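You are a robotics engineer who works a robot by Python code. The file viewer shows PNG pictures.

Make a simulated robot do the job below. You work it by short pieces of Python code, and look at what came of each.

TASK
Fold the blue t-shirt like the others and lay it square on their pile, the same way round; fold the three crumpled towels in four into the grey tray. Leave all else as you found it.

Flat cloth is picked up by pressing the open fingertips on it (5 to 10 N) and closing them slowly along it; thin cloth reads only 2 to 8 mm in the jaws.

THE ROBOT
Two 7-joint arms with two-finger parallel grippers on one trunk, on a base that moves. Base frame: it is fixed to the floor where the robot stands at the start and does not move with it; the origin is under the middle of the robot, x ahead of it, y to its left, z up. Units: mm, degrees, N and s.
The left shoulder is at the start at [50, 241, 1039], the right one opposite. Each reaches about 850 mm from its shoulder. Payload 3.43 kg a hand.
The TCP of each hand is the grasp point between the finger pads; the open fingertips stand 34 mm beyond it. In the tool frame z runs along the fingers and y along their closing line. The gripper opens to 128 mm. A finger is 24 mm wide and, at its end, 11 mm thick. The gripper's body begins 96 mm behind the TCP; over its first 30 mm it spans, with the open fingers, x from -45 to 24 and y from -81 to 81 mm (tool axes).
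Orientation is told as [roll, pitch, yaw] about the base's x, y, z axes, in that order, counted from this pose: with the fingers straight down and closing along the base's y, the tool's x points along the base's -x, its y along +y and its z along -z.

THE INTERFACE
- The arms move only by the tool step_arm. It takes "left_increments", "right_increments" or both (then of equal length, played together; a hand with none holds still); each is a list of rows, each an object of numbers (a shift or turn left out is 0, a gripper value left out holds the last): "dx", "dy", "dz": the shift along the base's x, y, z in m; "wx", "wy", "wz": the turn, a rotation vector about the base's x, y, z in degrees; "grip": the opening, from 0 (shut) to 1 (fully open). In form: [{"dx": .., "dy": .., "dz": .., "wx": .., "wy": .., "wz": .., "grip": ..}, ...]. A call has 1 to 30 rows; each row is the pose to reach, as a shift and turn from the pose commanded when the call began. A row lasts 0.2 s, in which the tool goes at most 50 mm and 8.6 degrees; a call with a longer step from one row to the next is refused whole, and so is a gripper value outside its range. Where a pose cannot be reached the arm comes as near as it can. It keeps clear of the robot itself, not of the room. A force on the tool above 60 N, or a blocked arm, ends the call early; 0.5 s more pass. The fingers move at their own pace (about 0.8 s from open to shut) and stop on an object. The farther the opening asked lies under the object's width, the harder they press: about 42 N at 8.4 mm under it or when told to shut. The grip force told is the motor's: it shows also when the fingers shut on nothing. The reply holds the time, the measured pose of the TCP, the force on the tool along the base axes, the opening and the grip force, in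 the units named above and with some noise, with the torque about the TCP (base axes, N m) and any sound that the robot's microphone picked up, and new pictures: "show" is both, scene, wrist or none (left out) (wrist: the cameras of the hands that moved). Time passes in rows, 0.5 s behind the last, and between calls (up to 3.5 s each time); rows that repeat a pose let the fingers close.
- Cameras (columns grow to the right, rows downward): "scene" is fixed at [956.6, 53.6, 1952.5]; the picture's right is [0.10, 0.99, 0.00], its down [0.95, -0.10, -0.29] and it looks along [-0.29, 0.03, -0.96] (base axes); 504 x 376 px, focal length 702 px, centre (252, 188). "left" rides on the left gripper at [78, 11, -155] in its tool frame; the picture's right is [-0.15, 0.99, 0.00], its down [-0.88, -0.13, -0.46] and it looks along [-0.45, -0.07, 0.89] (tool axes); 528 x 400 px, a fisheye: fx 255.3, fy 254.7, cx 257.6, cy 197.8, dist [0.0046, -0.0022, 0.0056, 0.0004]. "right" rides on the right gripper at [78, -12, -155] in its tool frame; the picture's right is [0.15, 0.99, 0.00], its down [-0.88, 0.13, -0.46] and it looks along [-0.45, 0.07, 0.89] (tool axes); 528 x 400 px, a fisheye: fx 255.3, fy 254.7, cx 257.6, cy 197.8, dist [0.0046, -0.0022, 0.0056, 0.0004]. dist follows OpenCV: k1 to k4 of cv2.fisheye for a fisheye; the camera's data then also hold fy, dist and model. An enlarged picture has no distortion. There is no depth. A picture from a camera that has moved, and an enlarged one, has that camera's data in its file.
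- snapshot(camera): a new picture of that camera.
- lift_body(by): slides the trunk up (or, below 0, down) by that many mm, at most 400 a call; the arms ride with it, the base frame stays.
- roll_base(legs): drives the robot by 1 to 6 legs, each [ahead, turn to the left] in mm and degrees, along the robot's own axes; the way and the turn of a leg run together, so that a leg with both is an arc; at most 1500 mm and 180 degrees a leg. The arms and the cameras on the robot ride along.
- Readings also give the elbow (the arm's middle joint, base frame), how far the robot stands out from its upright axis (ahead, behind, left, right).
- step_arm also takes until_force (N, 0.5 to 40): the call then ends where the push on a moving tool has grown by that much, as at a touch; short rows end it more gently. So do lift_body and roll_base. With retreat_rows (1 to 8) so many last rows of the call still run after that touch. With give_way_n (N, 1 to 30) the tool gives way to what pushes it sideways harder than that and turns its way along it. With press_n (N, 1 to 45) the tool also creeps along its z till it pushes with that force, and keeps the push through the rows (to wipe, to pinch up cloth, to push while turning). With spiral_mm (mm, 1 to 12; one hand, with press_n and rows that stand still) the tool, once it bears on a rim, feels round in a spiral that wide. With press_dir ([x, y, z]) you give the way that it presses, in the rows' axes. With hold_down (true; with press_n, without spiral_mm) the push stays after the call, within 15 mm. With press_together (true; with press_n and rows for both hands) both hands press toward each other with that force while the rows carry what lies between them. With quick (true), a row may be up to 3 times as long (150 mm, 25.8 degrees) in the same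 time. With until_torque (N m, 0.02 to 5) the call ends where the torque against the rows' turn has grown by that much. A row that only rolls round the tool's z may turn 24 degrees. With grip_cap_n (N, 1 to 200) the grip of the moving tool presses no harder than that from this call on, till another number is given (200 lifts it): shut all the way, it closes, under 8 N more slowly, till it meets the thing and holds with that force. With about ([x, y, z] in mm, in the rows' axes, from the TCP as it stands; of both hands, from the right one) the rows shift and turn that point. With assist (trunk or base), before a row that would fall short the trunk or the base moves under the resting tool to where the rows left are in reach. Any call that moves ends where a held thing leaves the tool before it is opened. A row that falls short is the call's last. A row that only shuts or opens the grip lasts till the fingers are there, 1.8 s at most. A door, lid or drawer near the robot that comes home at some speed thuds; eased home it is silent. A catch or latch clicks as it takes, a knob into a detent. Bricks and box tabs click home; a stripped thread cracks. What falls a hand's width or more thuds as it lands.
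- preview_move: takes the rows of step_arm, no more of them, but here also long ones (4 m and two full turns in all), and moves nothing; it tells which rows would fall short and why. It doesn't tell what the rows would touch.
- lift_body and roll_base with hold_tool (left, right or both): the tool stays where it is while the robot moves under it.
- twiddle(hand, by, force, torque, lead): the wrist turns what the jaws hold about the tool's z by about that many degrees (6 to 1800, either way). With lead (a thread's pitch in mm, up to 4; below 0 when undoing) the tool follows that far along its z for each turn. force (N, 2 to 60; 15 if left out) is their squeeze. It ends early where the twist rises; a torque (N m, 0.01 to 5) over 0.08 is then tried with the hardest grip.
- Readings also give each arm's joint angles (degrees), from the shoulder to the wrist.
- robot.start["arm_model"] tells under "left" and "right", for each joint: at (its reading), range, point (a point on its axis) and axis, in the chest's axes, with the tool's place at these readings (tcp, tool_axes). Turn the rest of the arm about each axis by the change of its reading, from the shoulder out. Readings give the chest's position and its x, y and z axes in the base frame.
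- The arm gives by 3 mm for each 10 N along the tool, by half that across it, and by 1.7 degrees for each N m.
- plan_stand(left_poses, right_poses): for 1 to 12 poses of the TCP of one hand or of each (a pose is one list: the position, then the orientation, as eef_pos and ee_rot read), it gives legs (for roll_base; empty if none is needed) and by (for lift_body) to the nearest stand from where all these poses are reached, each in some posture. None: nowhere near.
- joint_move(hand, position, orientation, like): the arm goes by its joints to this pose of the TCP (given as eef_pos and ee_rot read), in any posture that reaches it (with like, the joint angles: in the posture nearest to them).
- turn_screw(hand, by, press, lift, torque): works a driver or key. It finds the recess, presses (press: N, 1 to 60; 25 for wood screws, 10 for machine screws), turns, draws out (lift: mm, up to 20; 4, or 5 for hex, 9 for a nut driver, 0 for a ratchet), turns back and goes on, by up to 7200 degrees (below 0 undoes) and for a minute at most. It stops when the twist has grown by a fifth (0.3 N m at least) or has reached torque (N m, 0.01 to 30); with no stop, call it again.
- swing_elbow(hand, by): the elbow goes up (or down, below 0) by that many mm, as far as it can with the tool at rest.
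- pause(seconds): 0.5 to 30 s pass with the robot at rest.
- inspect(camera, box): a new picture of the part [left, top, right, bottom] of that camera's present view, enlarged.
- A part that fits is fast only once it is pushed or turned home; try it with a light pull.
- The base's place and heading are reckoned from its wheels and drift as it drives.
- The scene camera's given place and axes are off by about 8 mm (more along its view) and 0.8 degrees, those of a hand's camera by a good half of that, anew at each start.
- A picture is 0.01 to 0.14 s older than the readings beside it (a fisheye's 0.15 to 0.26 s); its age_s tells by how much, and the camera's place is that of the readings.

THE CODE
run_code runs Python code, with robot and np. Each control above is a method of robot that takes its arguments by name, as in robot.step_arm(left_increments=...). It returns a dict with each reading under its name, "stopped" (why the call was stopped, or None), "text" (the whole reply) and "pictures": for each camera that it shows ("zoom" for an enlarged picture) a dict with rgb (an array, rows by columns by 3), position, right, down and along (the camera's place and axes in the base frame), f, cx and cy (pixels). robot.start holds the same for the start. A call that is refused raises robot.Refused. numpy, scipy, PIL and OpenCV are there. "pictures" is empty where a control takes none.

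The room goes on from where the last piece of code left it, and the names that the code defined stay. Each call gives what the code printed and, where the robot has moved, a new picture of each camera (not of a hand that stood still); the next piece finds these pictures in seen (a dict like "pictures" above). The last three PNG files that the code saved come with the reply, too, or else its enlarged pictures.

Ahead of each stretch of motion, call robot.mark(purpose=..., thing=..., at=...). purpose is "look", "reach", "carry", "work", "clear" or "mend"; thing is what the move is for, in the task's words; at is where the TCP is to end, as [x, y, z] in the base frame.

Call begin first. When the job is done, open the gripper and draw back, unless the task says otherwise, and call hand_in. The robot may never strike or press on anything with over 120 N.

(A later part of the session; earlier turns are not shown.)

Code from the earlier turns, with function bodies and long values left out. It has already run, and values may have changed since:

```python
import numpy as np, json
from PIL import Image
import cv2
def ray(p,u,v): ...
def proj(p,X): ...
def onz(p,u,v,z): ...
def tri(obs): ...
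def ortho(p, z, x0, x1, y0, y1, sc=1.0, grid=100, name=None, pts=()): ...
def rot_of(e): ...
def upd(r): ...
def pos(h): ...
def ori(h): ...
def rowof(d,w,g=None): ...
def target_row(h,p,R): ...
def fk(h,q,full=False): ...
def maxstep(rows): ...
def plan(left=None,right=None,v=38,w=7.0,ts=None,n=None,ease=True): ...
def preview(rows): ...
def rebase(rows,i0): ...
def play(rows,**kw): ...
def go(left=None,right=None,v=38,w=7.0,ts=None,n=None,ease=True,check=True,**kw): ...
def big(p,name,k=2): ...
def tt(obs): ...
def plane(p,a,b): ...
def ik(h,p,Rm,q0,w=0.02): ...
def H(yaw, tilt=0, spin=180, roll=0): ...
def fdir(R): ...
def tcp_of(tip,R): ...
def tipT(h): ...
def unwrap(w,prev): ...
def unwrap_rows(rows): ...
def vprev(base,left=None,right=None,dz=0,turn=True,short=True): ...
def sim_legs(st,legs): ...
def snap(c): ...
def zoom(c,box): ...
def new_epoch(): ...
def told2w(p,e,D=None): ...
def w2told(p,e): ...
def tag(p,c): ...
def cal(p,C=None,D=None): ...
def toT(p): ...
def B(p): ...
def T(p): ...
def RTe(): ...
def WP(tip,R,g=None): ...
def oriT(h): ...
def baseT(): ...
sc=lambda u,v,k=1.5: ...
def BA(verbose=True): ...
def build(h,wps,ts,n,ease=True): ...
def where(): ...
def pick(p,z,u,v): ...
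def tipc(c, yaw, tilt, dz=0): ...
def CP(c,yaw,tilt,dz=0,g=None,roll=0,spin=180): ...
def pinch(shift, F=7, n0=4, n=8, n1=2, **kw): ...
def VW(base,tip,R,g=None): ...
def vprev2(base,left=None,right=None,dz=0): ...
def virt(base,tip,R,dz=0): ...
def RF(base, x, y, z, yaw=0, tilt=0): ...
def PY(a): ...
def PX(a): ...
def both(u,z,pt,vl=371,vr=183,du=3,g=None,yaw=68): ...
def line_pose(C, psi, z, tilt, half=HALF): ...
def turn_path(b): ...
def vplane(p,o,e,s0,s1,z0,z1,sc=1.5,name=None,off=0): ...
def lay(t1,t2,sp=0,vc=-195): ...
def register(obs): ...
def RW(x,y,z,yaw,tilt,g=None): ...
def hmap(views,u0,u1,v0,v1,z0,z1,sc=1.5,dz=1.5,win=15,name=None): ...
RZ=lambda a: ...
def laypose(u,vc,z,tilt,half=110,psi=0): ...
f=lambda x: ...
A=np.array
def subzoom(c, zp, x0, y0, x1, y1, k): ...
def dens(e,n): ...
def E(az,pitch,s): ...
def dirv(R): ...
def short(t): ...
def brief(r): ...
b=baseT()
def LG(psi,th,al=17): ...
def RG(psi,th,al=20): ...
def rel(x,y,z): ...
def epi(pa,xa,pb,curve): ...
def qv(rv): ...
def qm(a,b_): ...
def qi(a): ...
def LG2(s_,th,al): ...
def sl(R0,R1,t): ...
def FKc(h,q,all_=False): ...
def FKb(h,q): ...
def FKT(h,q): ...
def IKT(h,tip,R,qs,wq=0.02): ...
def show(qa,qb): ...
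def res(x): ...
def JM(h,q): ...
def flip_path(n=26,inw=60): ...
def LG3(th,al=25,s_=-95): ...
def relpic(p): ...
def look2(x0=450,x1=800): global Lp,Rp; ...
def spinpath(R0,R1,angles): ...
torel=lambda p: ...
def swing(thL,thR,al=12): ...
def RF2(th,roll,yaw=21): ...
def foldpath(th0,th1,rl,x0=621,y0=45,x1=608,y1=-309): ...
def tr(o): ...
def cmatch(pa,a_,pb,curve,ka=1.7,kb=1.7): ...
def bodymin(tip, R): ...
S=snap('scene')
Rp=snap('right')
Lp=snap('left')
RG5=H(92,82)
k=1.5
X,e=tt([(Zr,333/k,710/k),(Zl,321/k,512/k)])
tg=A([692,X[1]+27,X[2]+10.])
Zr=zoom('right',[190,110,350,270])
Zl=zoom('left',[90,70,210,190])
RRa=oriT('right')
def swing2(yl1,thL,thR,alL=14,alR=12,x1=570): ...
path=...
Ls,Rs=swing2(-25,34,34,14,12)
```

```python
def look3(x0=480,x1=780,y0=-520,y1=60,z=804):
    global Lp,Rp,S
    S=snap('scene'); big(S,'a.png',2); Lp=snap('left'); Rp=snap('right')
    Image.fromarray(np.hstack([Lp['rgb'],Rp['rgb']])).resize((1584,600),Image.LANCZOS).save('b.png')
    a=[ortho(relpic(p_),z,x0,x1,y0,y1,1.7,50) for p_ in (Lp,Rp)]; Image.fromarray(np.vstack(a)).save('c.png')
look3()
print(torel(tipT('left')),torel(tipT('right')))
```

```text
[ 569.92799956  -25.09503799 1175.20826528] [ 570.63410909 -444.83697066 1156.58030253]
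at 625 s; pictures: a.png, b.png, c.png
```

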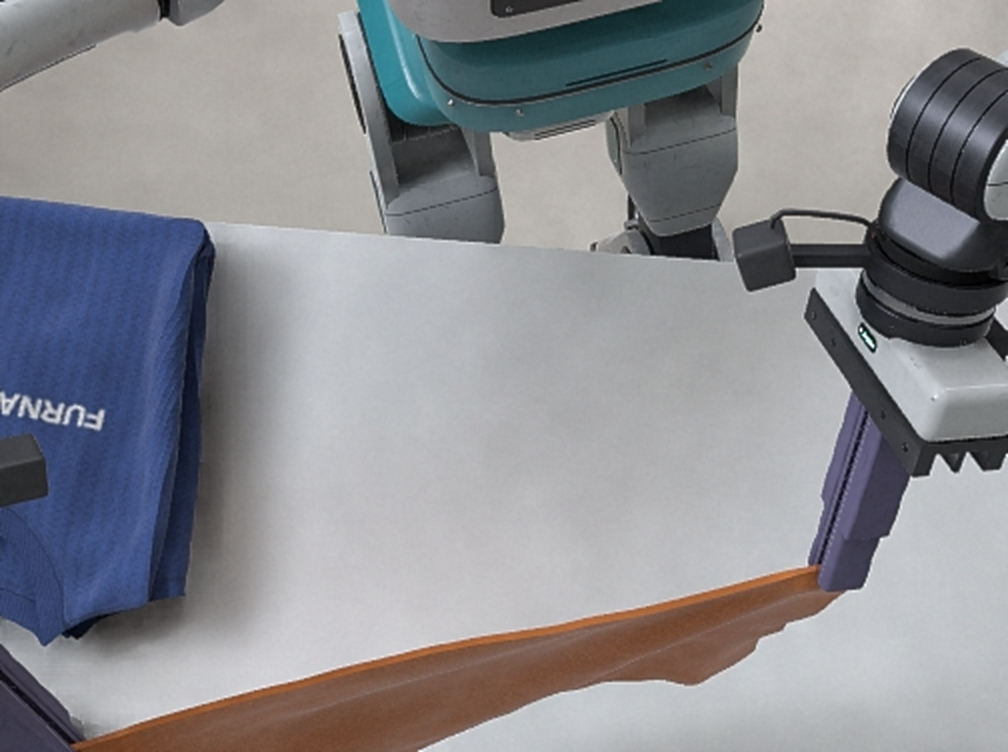

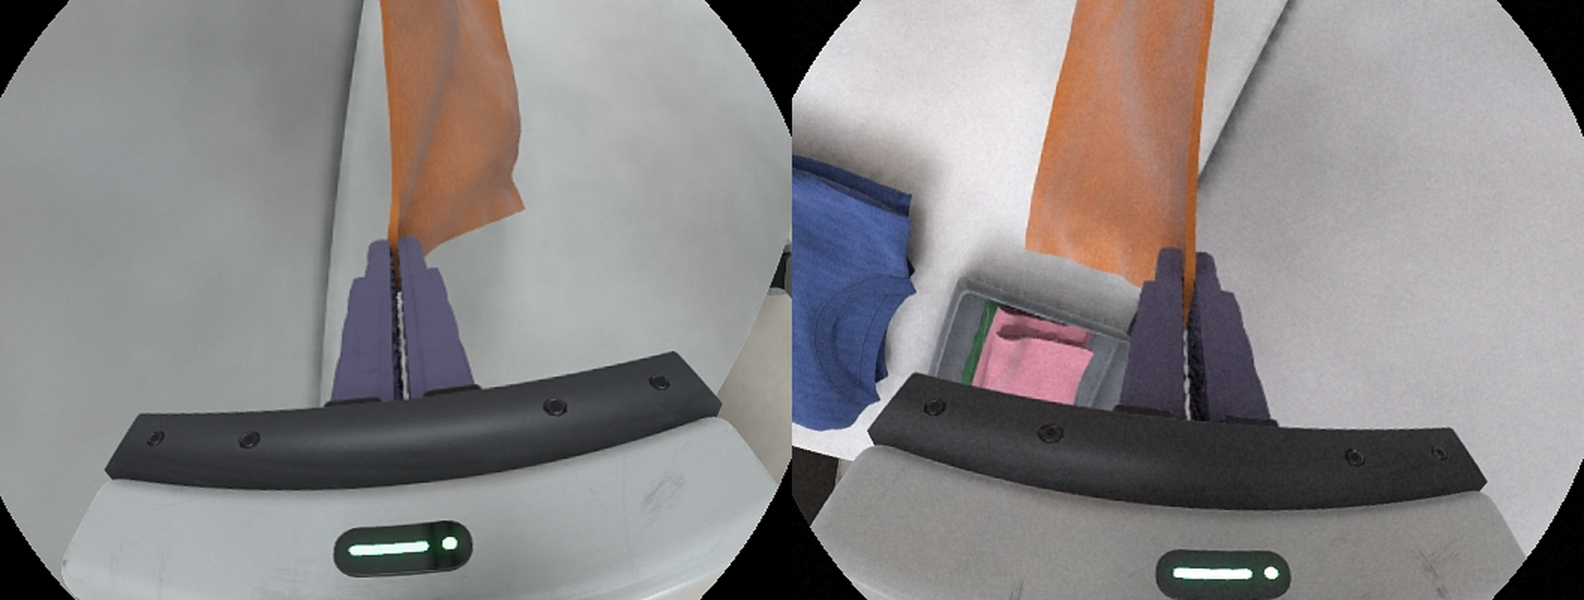

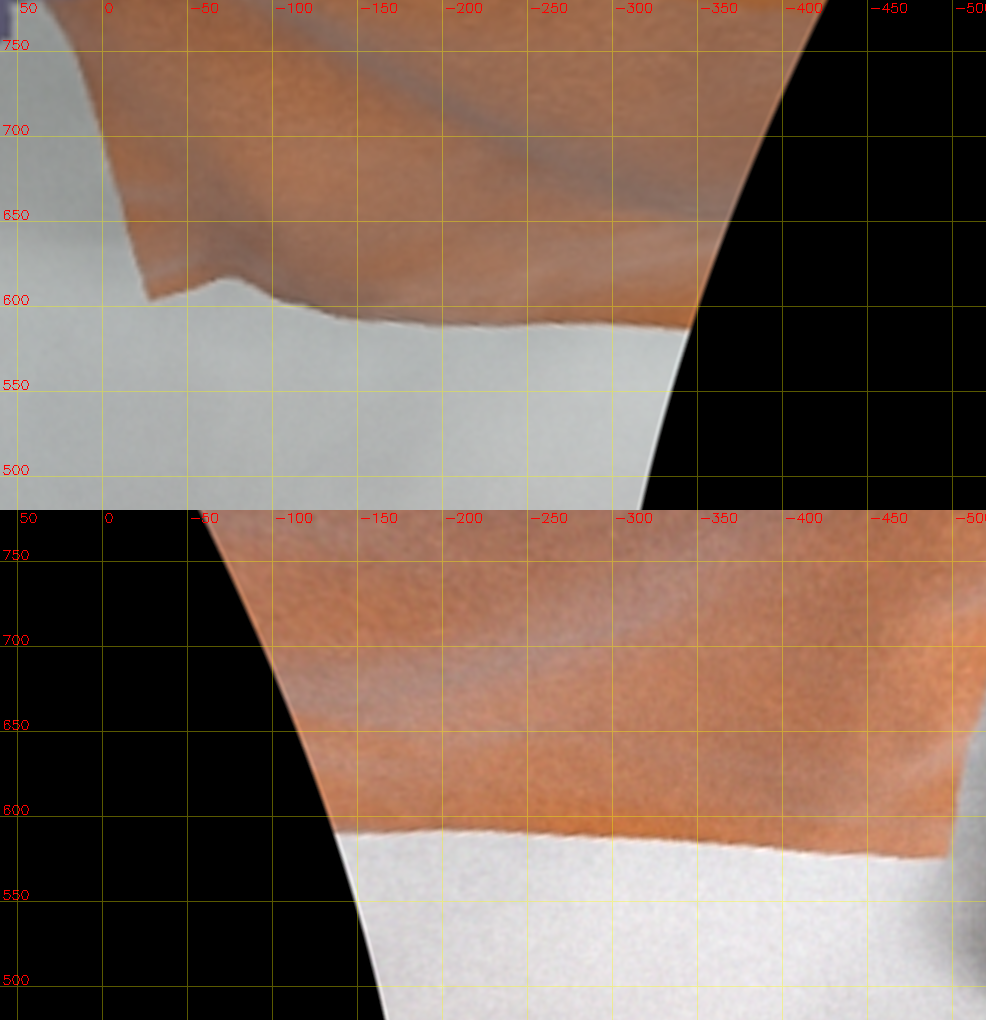

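```python
upd_=None
print(where())
```

```text
left tip [ 788.2  395.  1175.2] dir [ 0.59 -0.03 -0.81] w 2.4 F [-1.8, -0.1, 1.1] q [116.0, 16.1, -81.0, 83.2, 87.3, -83.0, 155.8]
right tip [ 939.3    3.4 1156.6] dir [ 0.44  0.39 -0.81] w 4.4 F [3.7, -4.1, -1.6] q [115.6, 68.4, -83.1, 77.0, -80.9, 86.8, -82.3]
base [247.2 214.2  21. ] chest z 1156.8
None
at 625 s; pictures: none, as the robot has not moved
```

```python
look3(450,800,-520,60,804)
print(torel(tipT('left')),torel(tipT('right')))
```

```text
[ 569.92799956  -25.09503799 1175.20826528] [ 570.63410909 -444.83697066 1156.58030253]
at 625 s; pictures: a.png, b.png, c.png
```

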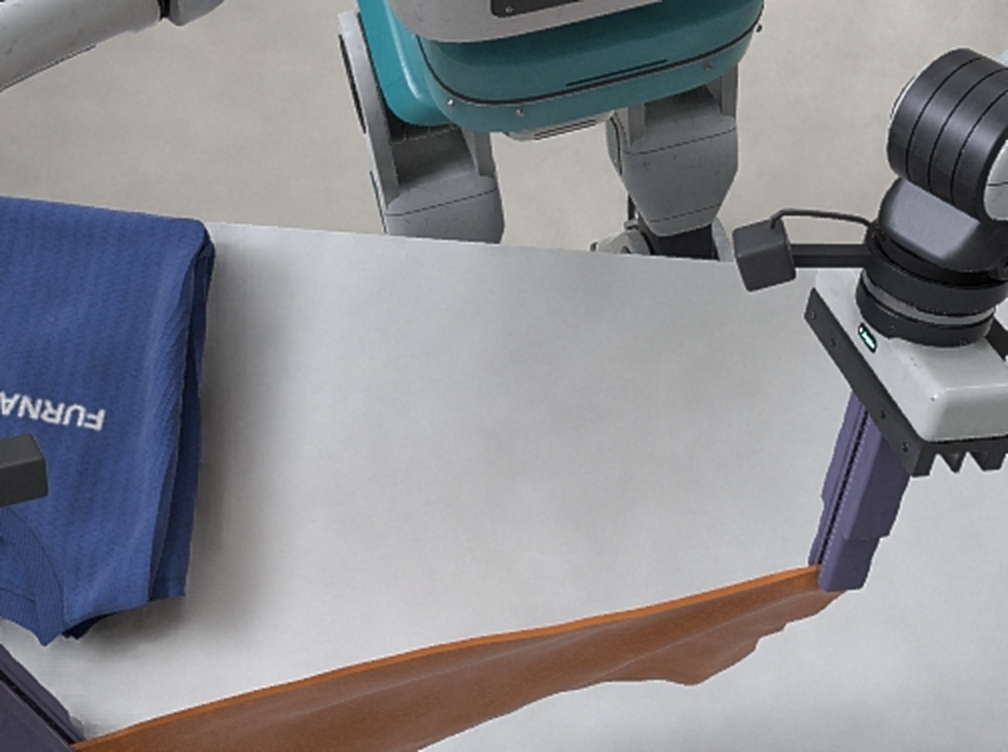

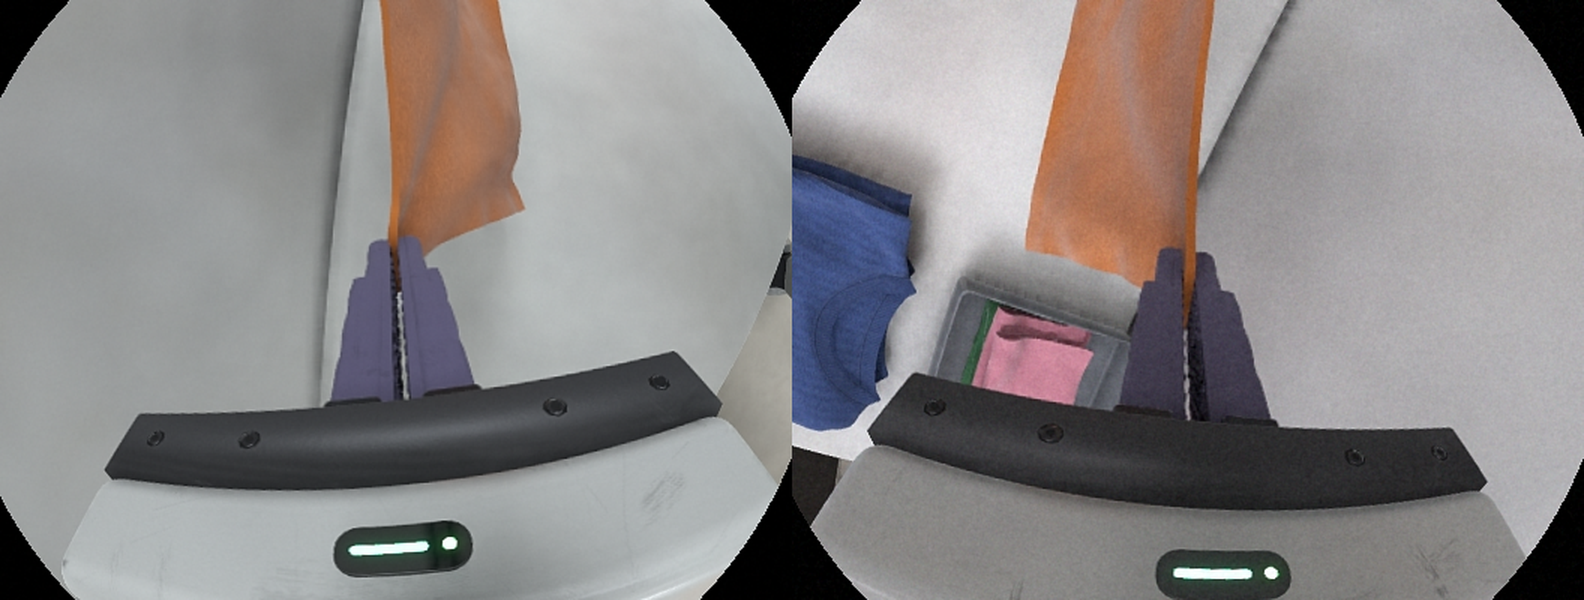

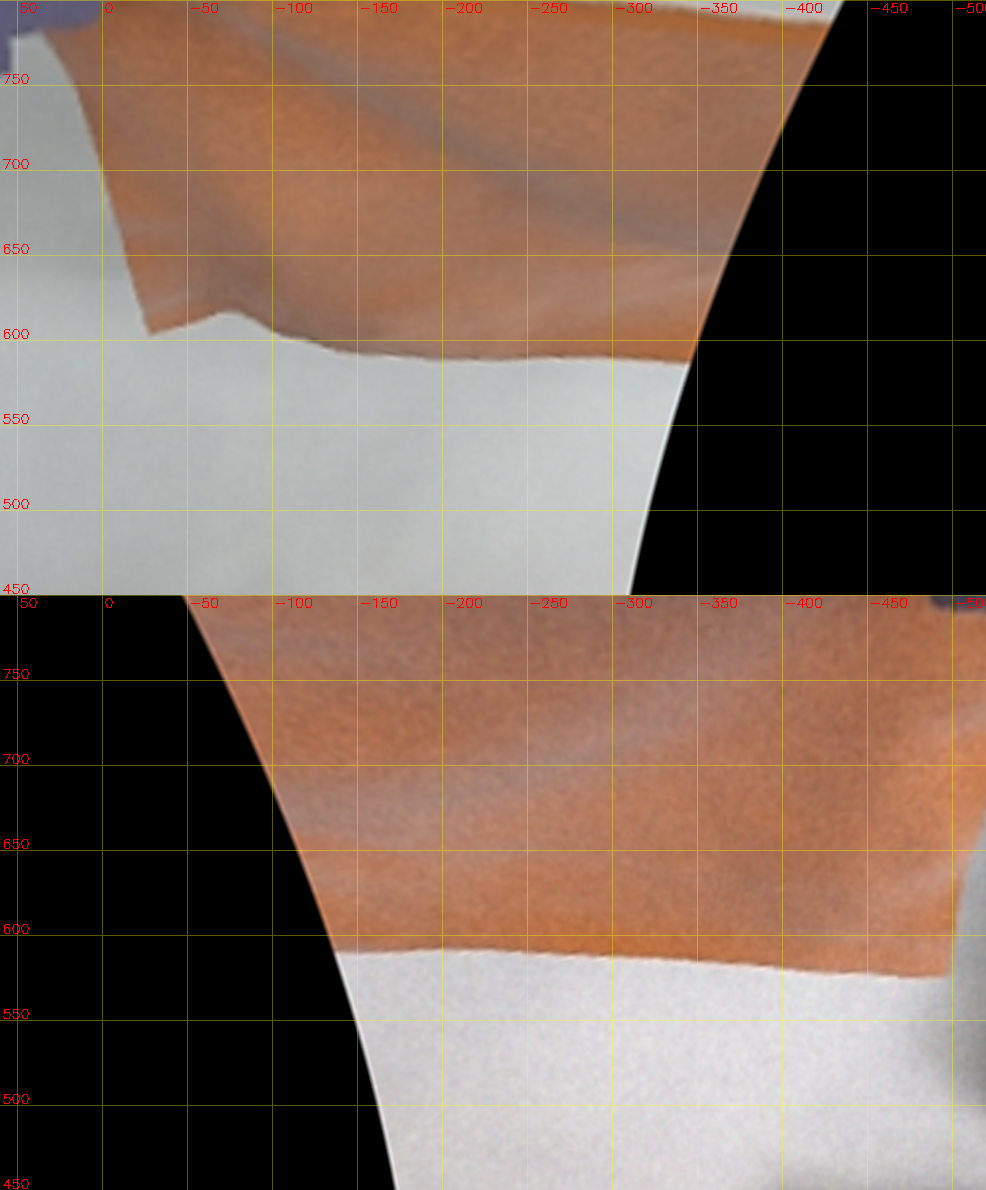

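```python
print(tr([(Lp,524/1.5,209/1.5),(S,695/2,685/2)]))
Z=zoom('right',[90,170,250,290]); big(Z,'a.png',1.6)
for z in (850,860,870,880,890): print(z,torel(onz(toT(Rp),(1027-792)/1.5,250/1.5,z)).round())
Image.fromarray(ortho(toT(Z),850,880,1190,-440,-90,2.5,50)).save('b.png')
```

```text
(array([606., -41., 775.]), [16.2, 16.2])
850 [ 568. -491.  850.]
860 [ 565. -489.  860.]
870 [ 563. -488.  870.]
880 [ 560. -486.  880.]
890 [ 558. -484.  890.]
at 625 s; pictures: a.png, b.png
```

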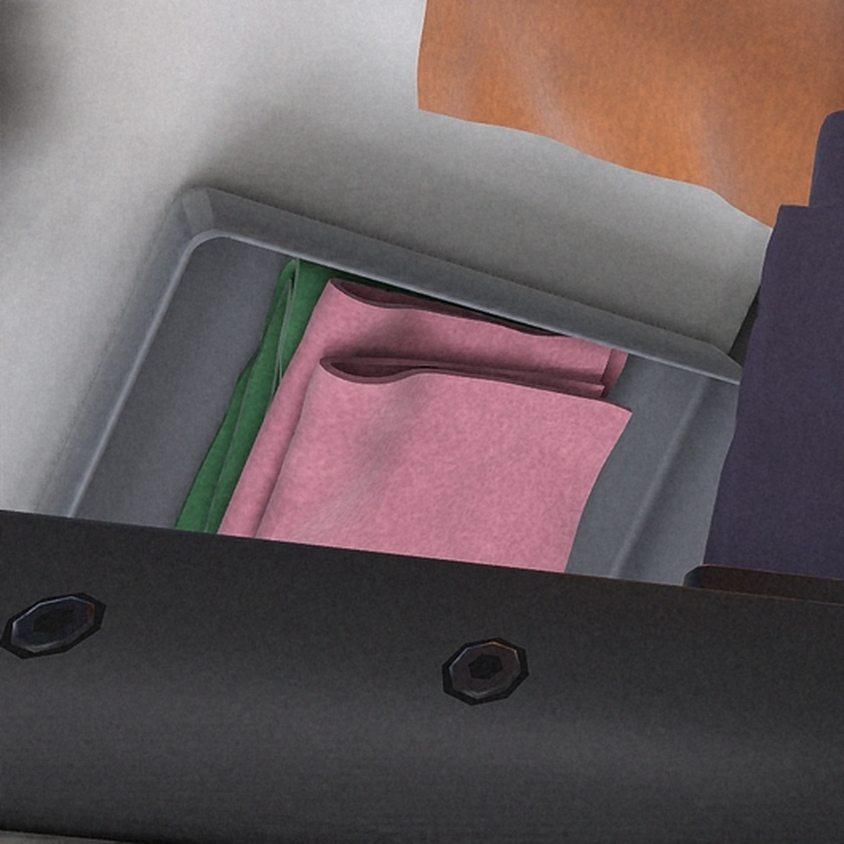

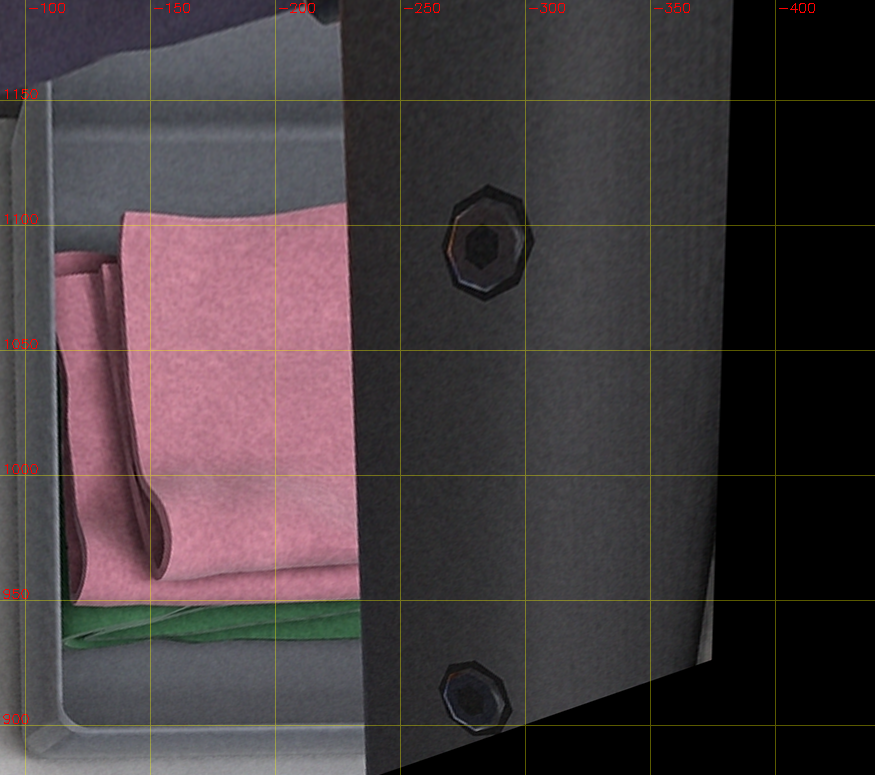

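```python
for z in (820,840,860,880,900,920): 
    X=onz(toT(Lp),524/1.5,209/1.5,z); print(z,torel(X).round(), (proj(toT(S),X)*2).round())
Z=zoom('scene',[260,270,440,376]); big(Z,'a.png',2)
# stereo along bottom edge: compare orthos at heights
a=[]
for z in (850,875):
    l=ortho(relpic(Lp),z,520,640,-420,0,2,50); r=ortho(relpic(Rp),z,520,640,-420,0,2,50); a.append(cv2.addWeighted(l,.5,r,.5,0))
Image.fromarray(np.vstack(a)).save('b.png')
```

```text
820 [599. -28. 820.] [736. 668.]
840 [594. -29. 840.] [737. 659.]
860 [588. -30. 860.] [738. 650.]
880 [582. -31. 880.] [739. 640.]
900 [577. -31. 900.] [740. 630.]
920 [571. -32. 920.] [740. 620.]
at 625 s; pictures: a.png, b.png
```

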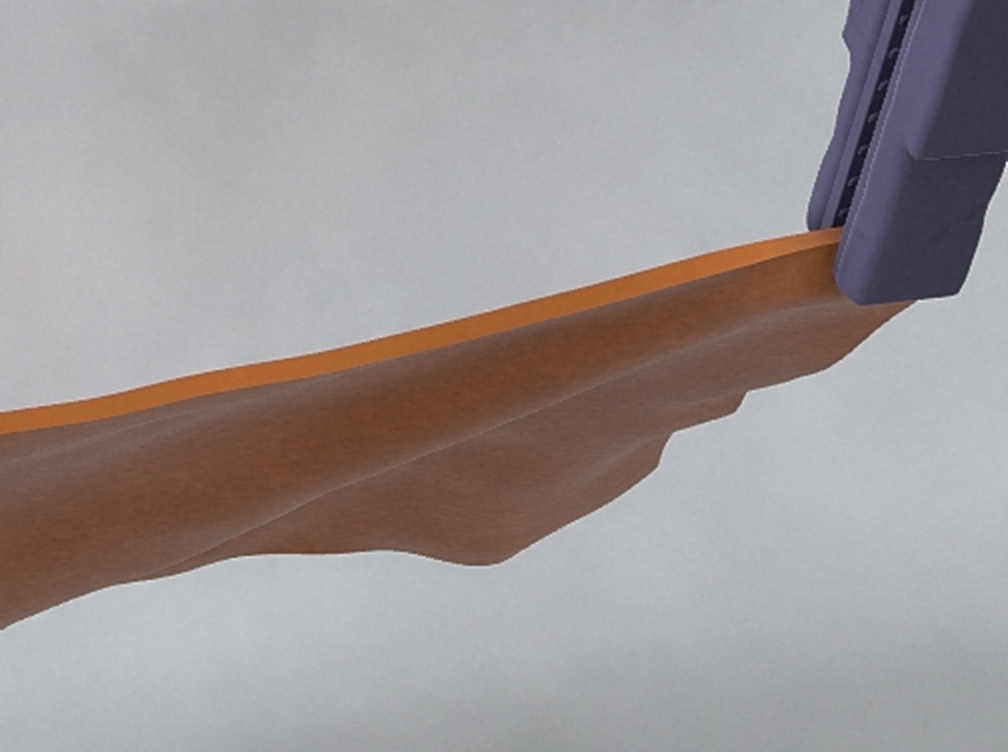

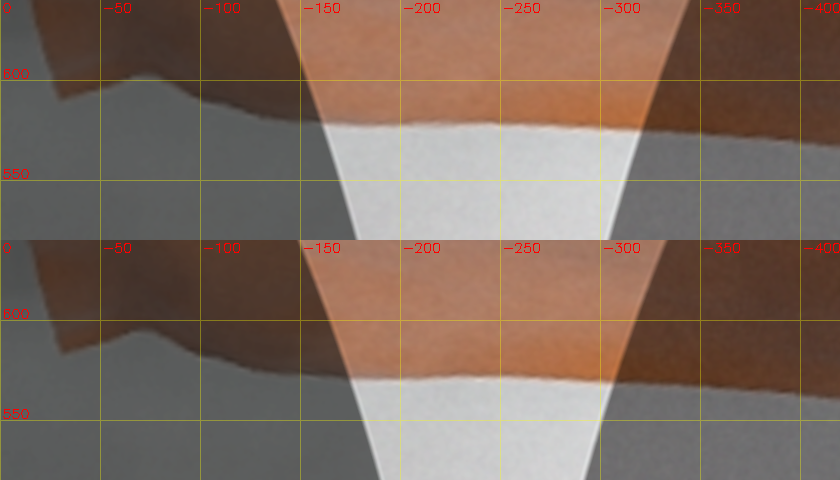

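```python
path=[(545,1104),(515,1089),(535,1068),(580,1060),(625,1043),(680,1000)]
RLh=LG3(34,14,-90); RRh=RG(21,34,12)
ys=[4,8,8,6,2,-3]
Ls=[(rel(x-4,-25+dy,z+17),RLh) for (x,z),dy in zip(path,ys)]
Rs=[(rel(x,-446+dy,z),RRh) for (x,z),dy in zip(path,ys)]
t=vprev2(b,left=Ls,right=Rs); print(short(t))
if short(t)=='OK':
    robot.mark(purpose='work',thing='orange towel',at=[float(a) for a in B(tcp_of(*Rs[-1]))])
    go([WP(*p) for p in Ls],[WP(*p) for p in Rs],v=22)
    look3(450,800,-520,60,804); print(where())
```

```text
OK
t 628.9 stopped: None []
left tip [ 888.2  430.  1016.8] dir [ 0.6  -0.03 -0.8 ] w 2.4 F [-0.8, -1.8, -0.6] q [99.1, 11.6, -89.9, 69.9, 75.6, -65.4, 148.5]
right tip [1042.9   38.9 1000.3] dir [ 0.43  0.4  -0.81] w 4.4 F [4.1, -1.6, 0.2] q [97.6, 57.1, -90.5, 58.5, -76.5, 63.6, -94.8]
base [247.2 214.2  21. ] chest z 1156.9
None
at 629 s; pictures: scene, right, left, a.png, b.png, c.png
```

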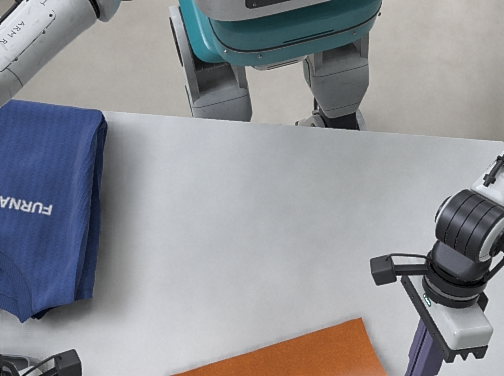

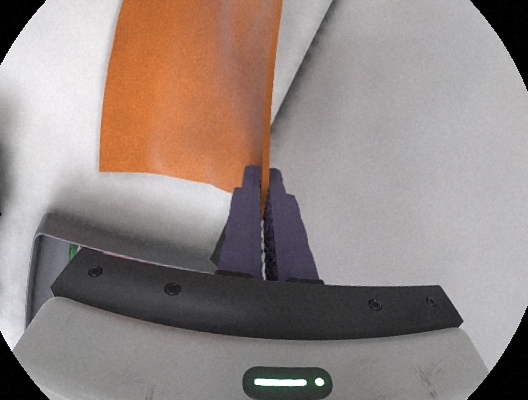

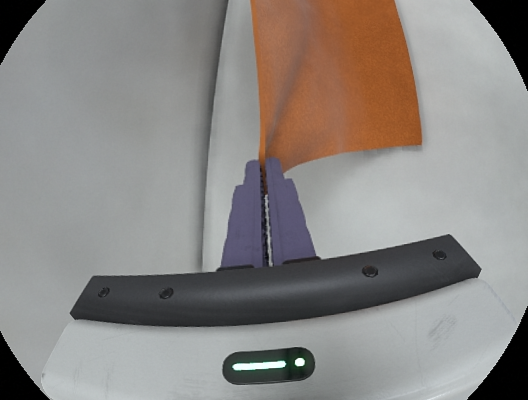

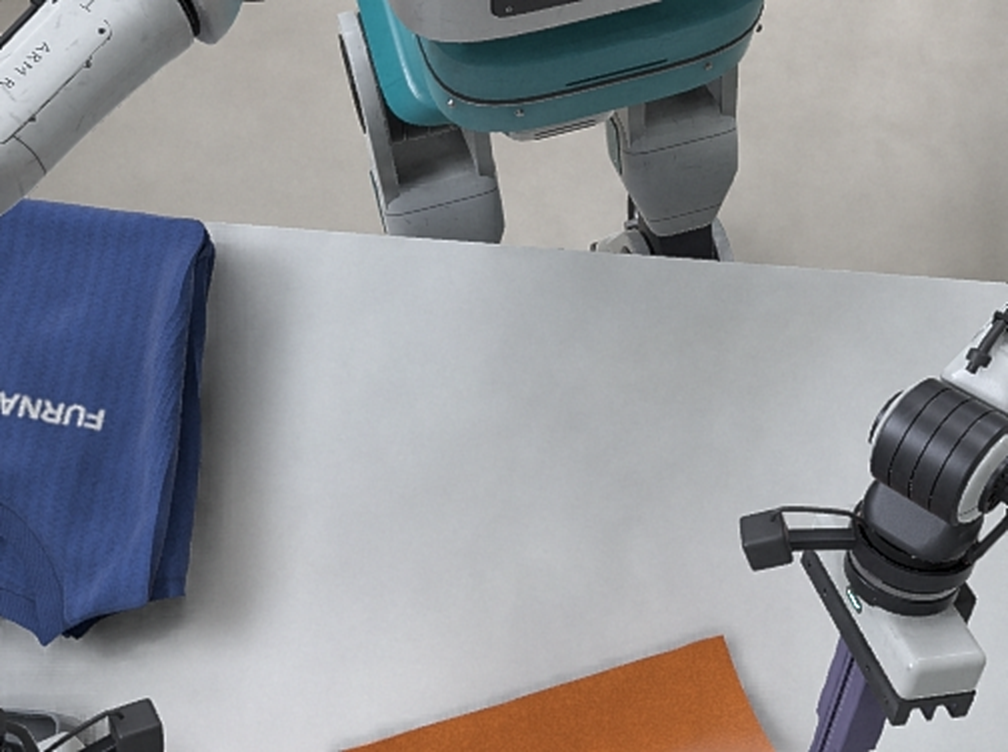

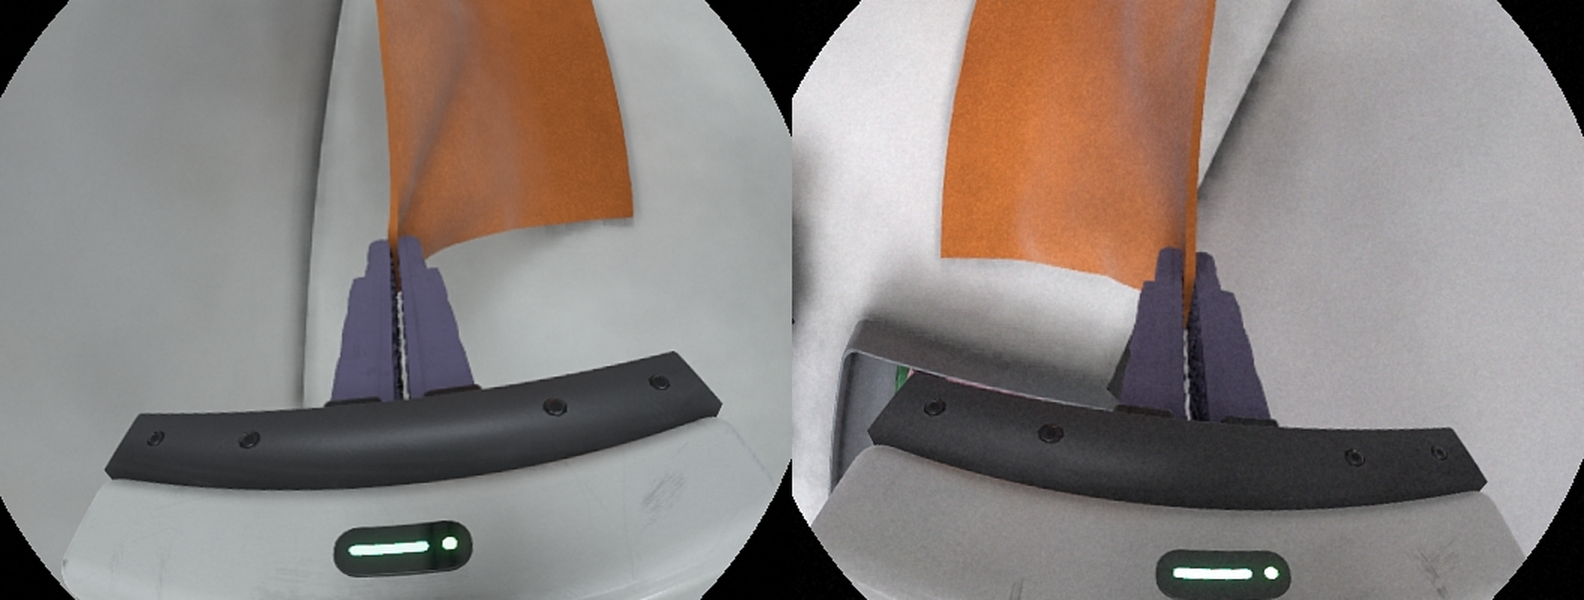

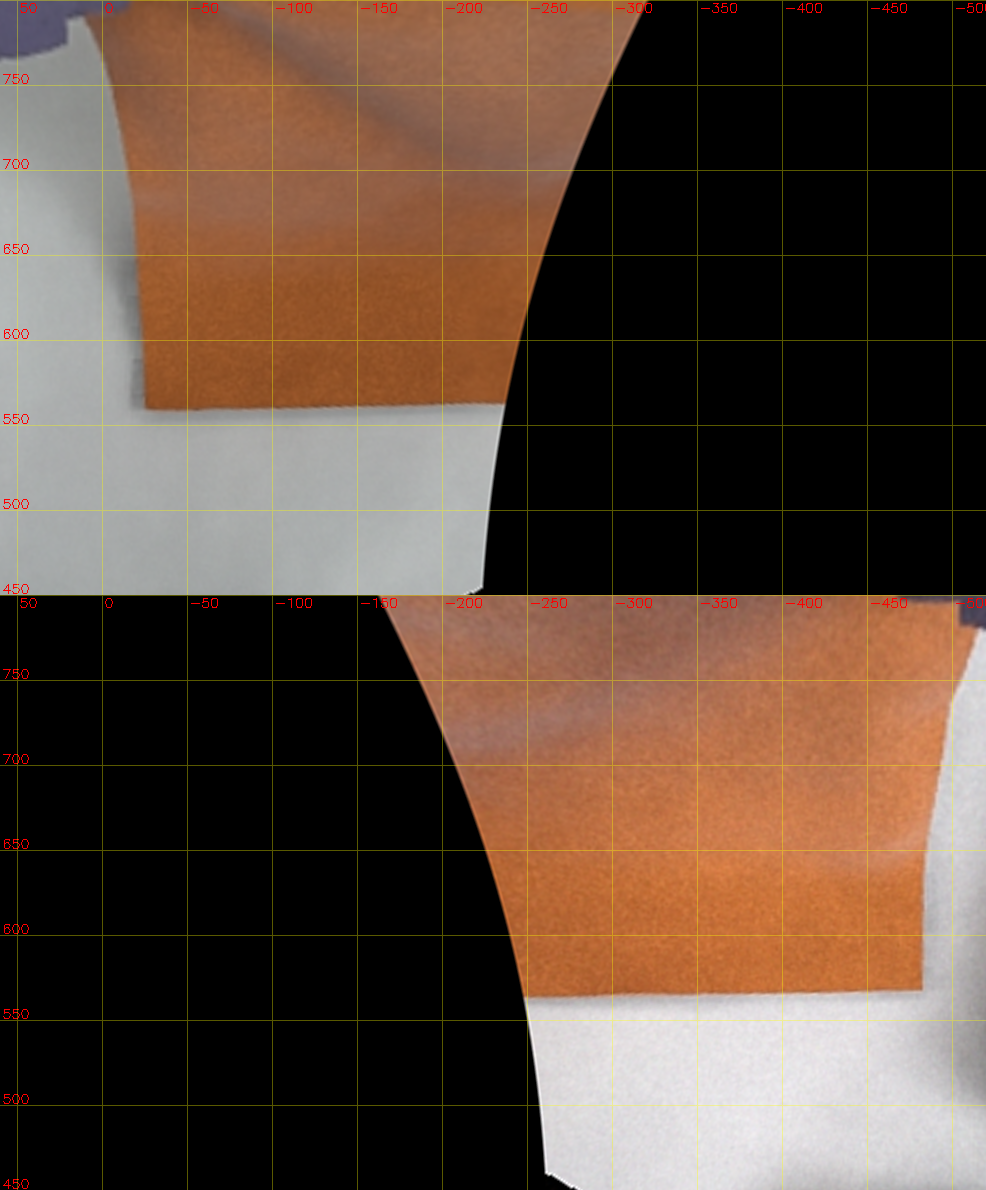

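```python
path=[(713,955),(717,925),(665,915),(613,875),(586,836),(584,824)]
pit=[34,34,36,40,43,43]; dzl=[16,15,12,7,2,0]; dxl=[-4,-4,-6,-9,-12,-13]; dys=[-6,-11,-15,-16,-16,-16]
Ls=[(rel(x+10+dx,-25+dy,z+dz),LG3(p,14,-90)) for (x,z),p,dz,dx,dy in zip(path,pit,dzl,dxl,dys)]
Rs=[(rel(x+17,-447+dy,z),RG(21,p,12)) for (x,z),p,dy in zip(path,pit,dys)]
t=vprev2(b,left=Ls,right=Rs); print(short(t)); print([round(bodymin(*p)) for p in (Ls[-1],Rs[-1])])
print([r_[0].round() for r_ in Rs])
```

```text
OK
[853, 855]
[array([1091.,   53.,  955.]), array([1097.,   50.,  925.]), array([1049.,   27.,  915.]), array([1001.,    8.,  875.]), array([976.,  -2., 836.]), array([974.,  -3., 824.])]
at 629 s; pictures: scene
```

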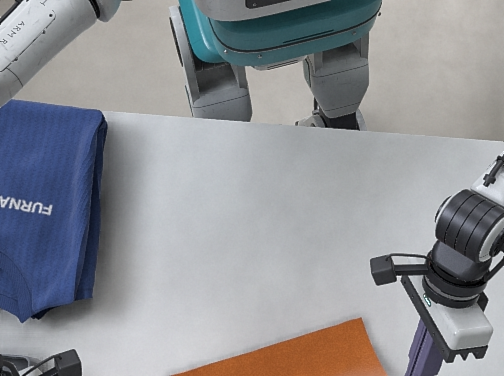

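```python
def clear(tip,R):
    zt=dirv(R); xt=R.apply([-1,0,0]); yt=R.apply([0,1,0])
    P=np.array([A(tip)-zt*d+xt*x+yt*y for d in np.linspace(130,175,4) for x in np.linspace(-45,24,6) for y in np.linspace(-81,81,13)])
    out={}
    for nm,(lo,hi) in dict(pile=([480,-335,800],[845,-35,868]),tray=([893,-425,800],[1175,-98,870])).items():
        d=np.maximum(np.maximum(A(lo)-P,P-A(hi)),0); out[nm]=round(float(np.linalg.norm(d,axis=1).min()))
    return out
for p in Rs[-3:]: print(clear(*p))
t,R=Rs[-1]; print(clear(A(t)-42*dirv(R),R), dirv(R).round(2))
print(clear(rel(583,-449,823),RG(21,43,12)))
for al in (4,8,12): 
  for p in (38,43): print(al,p,clear(Rs[-1][0],RG(21,p,al)), short(vprev2(b,right=Rs[:-2]+[(Rs[-1][0],RG(21,p,al))])))
```

```text
{'pile': 60, 'tray': 43}
{'pile': 7, 'tray': 14}
{'pile': 0, 'tray': 6}
{'pile': 17, 'tray': 44} [ 0.55  0.43 -0.72]
{'pile': 0, 'tray': 21}
4 38 {'pile': 8, 'tray': 24} OK
4 43 {'pile': 0, 'tray': 20} OK
8 38 {'pile': 8, 'tray': 18} OK
8 43 {'pile': 0, 'tray': 13} OK
12 38 {'pile': 8, 'tray': 12} OK
12 43 {'pile': 0, 'tray': 6} OK
at 629 s; pictures: scene
```

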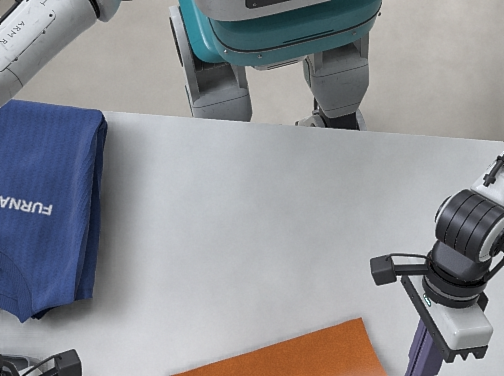

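```python
Image.fromarray(ortho(toT(S),860,700,960,-160,100,3,20)).save('a.png')
def corner(tip,R):
    zt=dirv(R); xt=R.apply([-1,0,0]); yt=R.apply([0,1,0])
    P=np.array([A(tip)-zt*d+xt*x+yt*y for d in (130,160) for x in (-45,24) for y in (-81,81)])
    return P[P[:,2]<900].round()
print(corner(Rs[-1][0],RG(21,43,12))); print(corner(Rs[-1][0],RG(21,37,5)))
```

```text
[[ 869. -119.  855.]
 [ 836.  -60.  865.]
 [ 853. -132.  876.]
 [ 820.  -73.  887.]]
[[ 863. -105.  876.]
 [ 835.  -43.  880.]
 [ 848. -114.  899.]]
at 629 s; pictures: a.png
```

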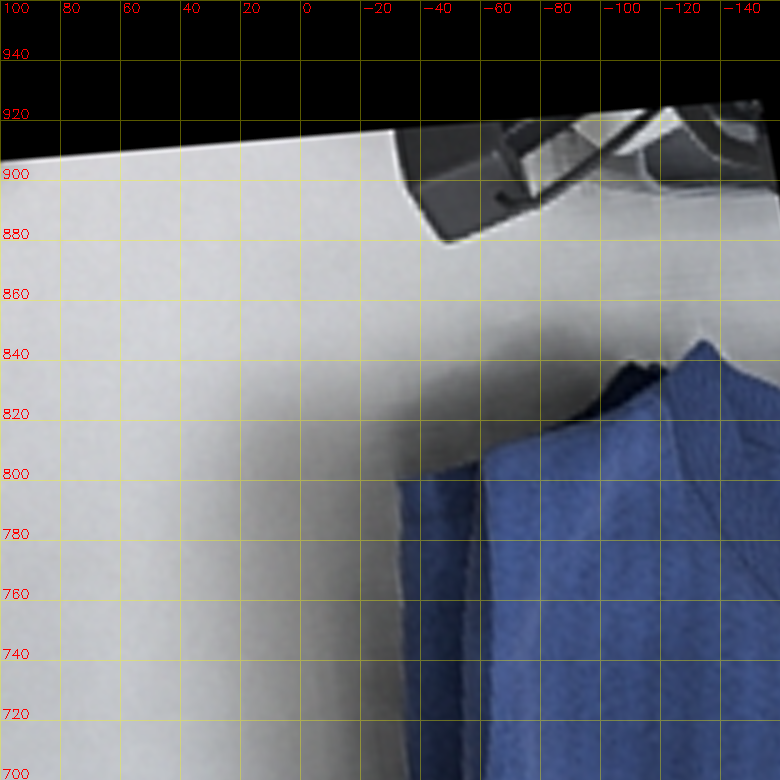

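```python
pitR=[34,34,35,38,39,39]; als=[12,12,11,9,8,8]
Rs=[(rel(x+17,-447+dy,z),RG(21,p,al)) for (x,z),p,dy,al in zip(path,pitR,dys,als)]
t=vprev2(b,left=Ls,right=Rs); print(short(t),clear(*Rs[-1]),corner(*Rs[-1]))
if short(t)=='OK':
    robot.mark(purpose='work',thing='orange towel',at=[float(a) for a in B(tcp_of(*Rs[-1]))])
    go([WP(*p) for p in Ls],[WP(*p) for p in Rs],v=22)
    look3(480,780,-520,60,808); print(where())
```

```text
OK {'pile': 5, 'tray': 17} [[ 866. -111.  868.]
 [ 836.  -50.  876.]
 [ 850. -122.  891.]
 [ 820.  -60.  899.]]
t 633.3 stopped: None []
left tip [804.8 384.8 824.1] dir [ 0.71  0.01 -0.71] w 2.4 F [0.9, -0.2, 1.3] q [63.2, 18.1, -84.5, 97.0, 24.5, -67.5, 170.6]
right tip [974.8  -2.9 824.3] dir [ 0.53  0.36 -0.77] w 4.4 F [3.7, -2.0, -1.1] q [77.5, 74.1, -97.4, 84.7, -89.4, 30.6, -83.5]
base [247.2 214.2  21. ] chest z 1158.3
None
at 633 s; pictures: scene, right, left, a.png, b.png, c.png
```

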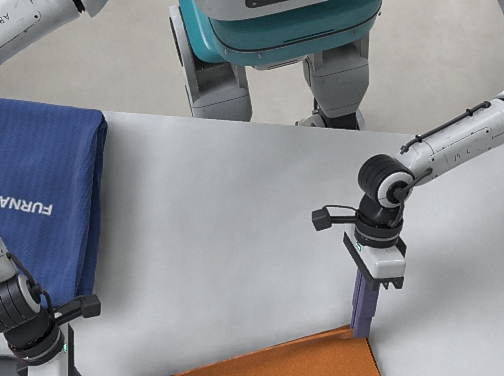

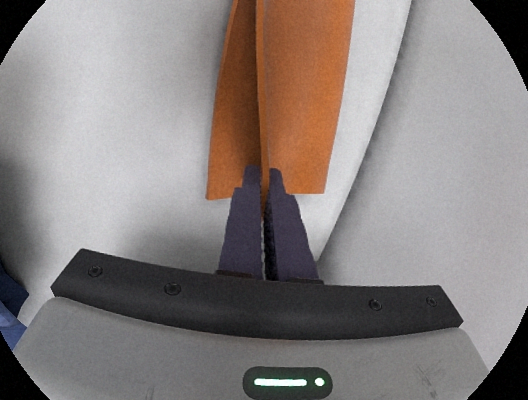

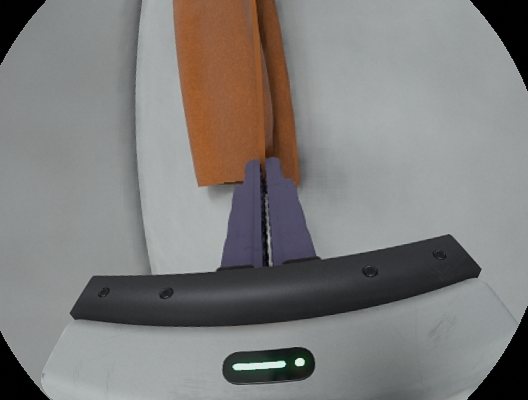

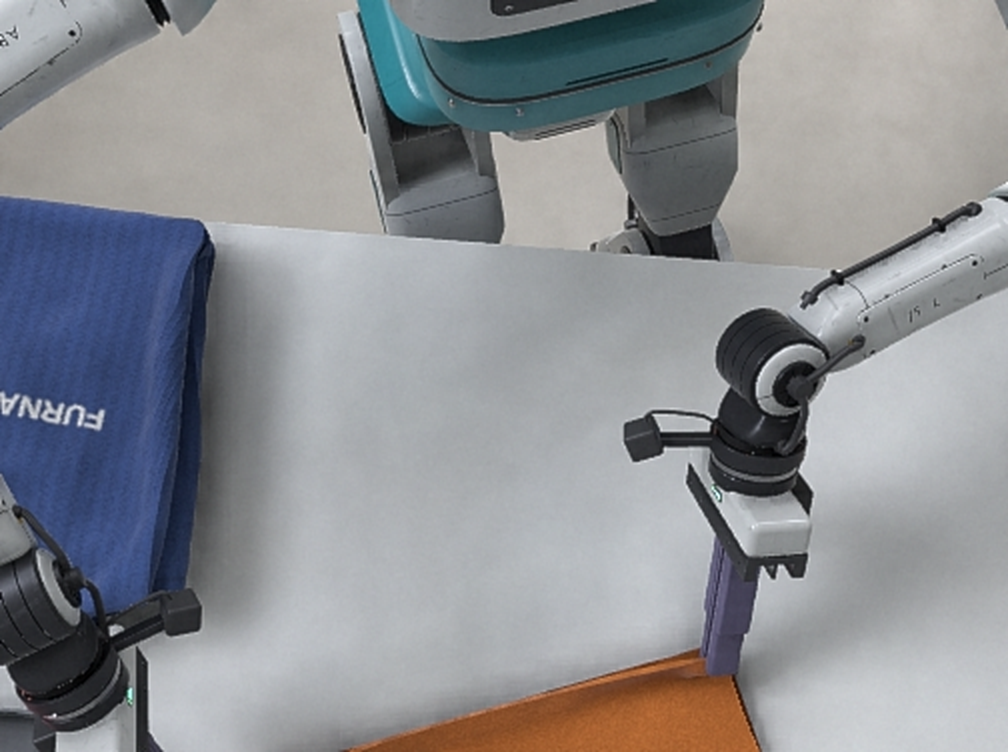

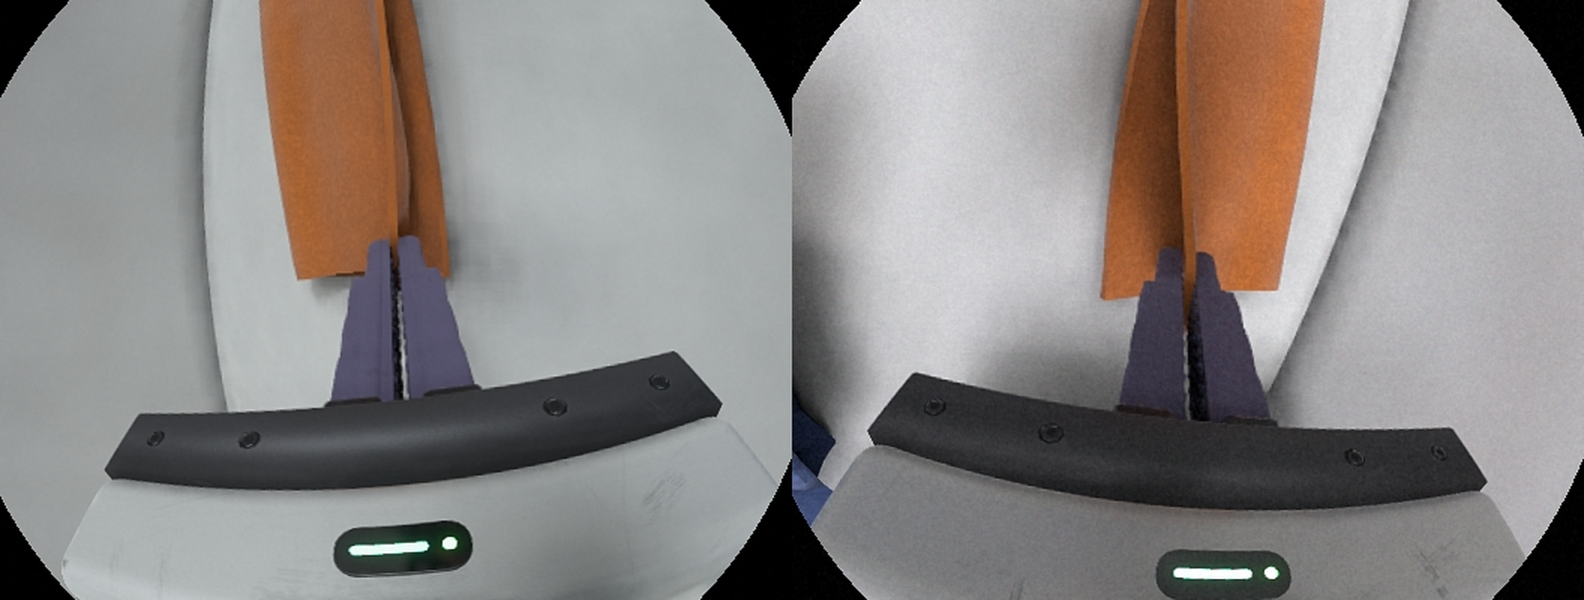

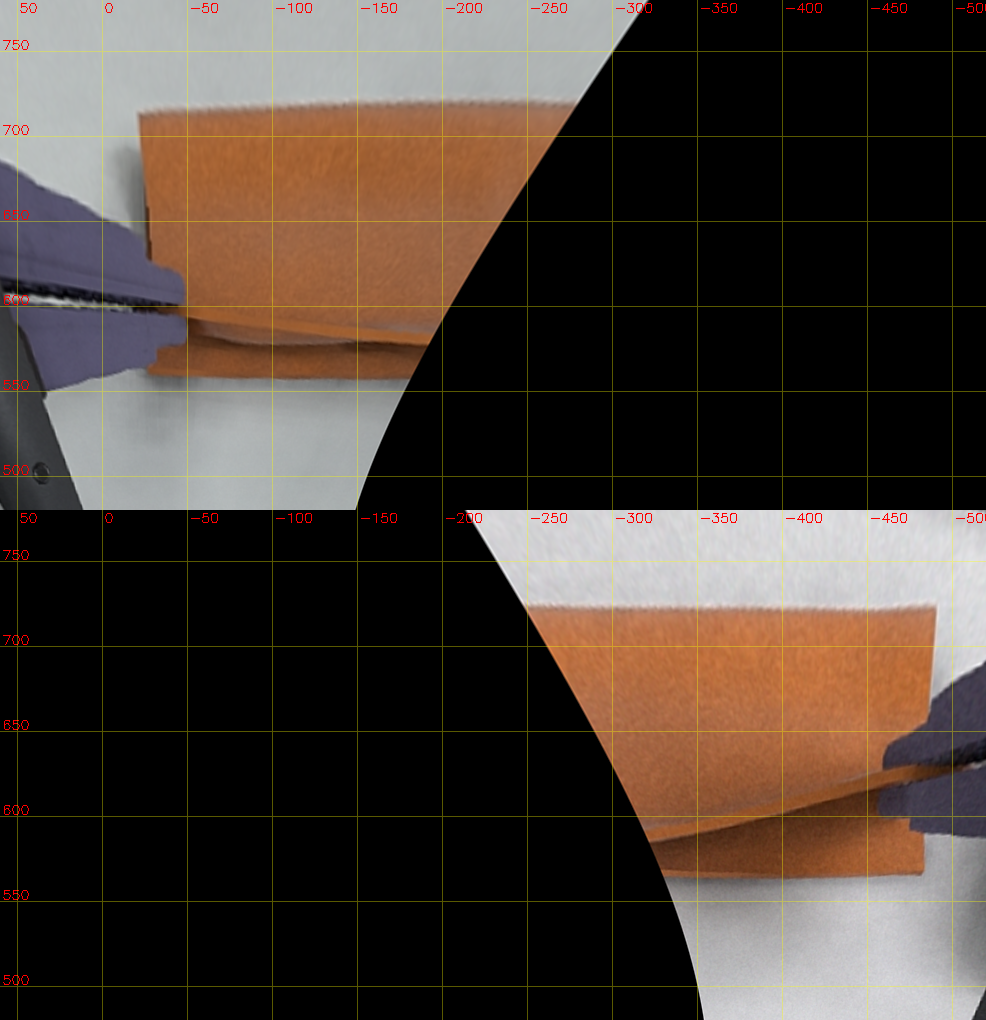

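```python
tl,Rl=tipT('left'),oriT('left'); trr,Rr=tipT('right'),oriT('right')
L=[(tl,Rl,20),(tl-42*dirv(Rl),Rl,20),(tl-60*dirv(Rl)+[0,0,15],Rl,20)]
R_=[(trr,Rr,20),(trr-46*dirv(Rr),Rr,20),(trr-62*dirv(Rr)+[0,0,18],Rr,20)]
print(short(vprev2(b,left=[p[:2] for p in L],right=[p[:2] for p in R_])),clear(*R_[1][:2]))
robot.mark(purpose='clear',thing='orange towel',at=[float(a) for a in B(tcp_of(*R_[-1][:2]))])
go([WP(*p) for p in L],[WP(*p) for p in R_],ts=[0.35,0.8,1.0],n=9,ease=False)
look3(480,780,-520,60,808); print(where())
```

```text
OK {'pile': 36, 'tray': 59}
t 636.5 stopped: None []
left tip [762.2 384.9 881.2] dir [ 0.7   0.   -0.71] w 19.2 F [0.2, 0.1, 0.6] q [51.1, 18.0, -65.0, 111.1, 20.6, -84.6, 157.9]
right tip [941.2 -25.2 889.4] dir [ 0.53  0.36 -0.77] w 19.2 F [3.8, -0.4, -1.3] q [83.6, 84.4, -94.0, 95.9, -90.3, 40.1, -82.1]
base [247.2 214.2  21. ] chest z 1157.7
None
at 637 s; pictures: scene, right, left, a.png, b.png, c.png
```

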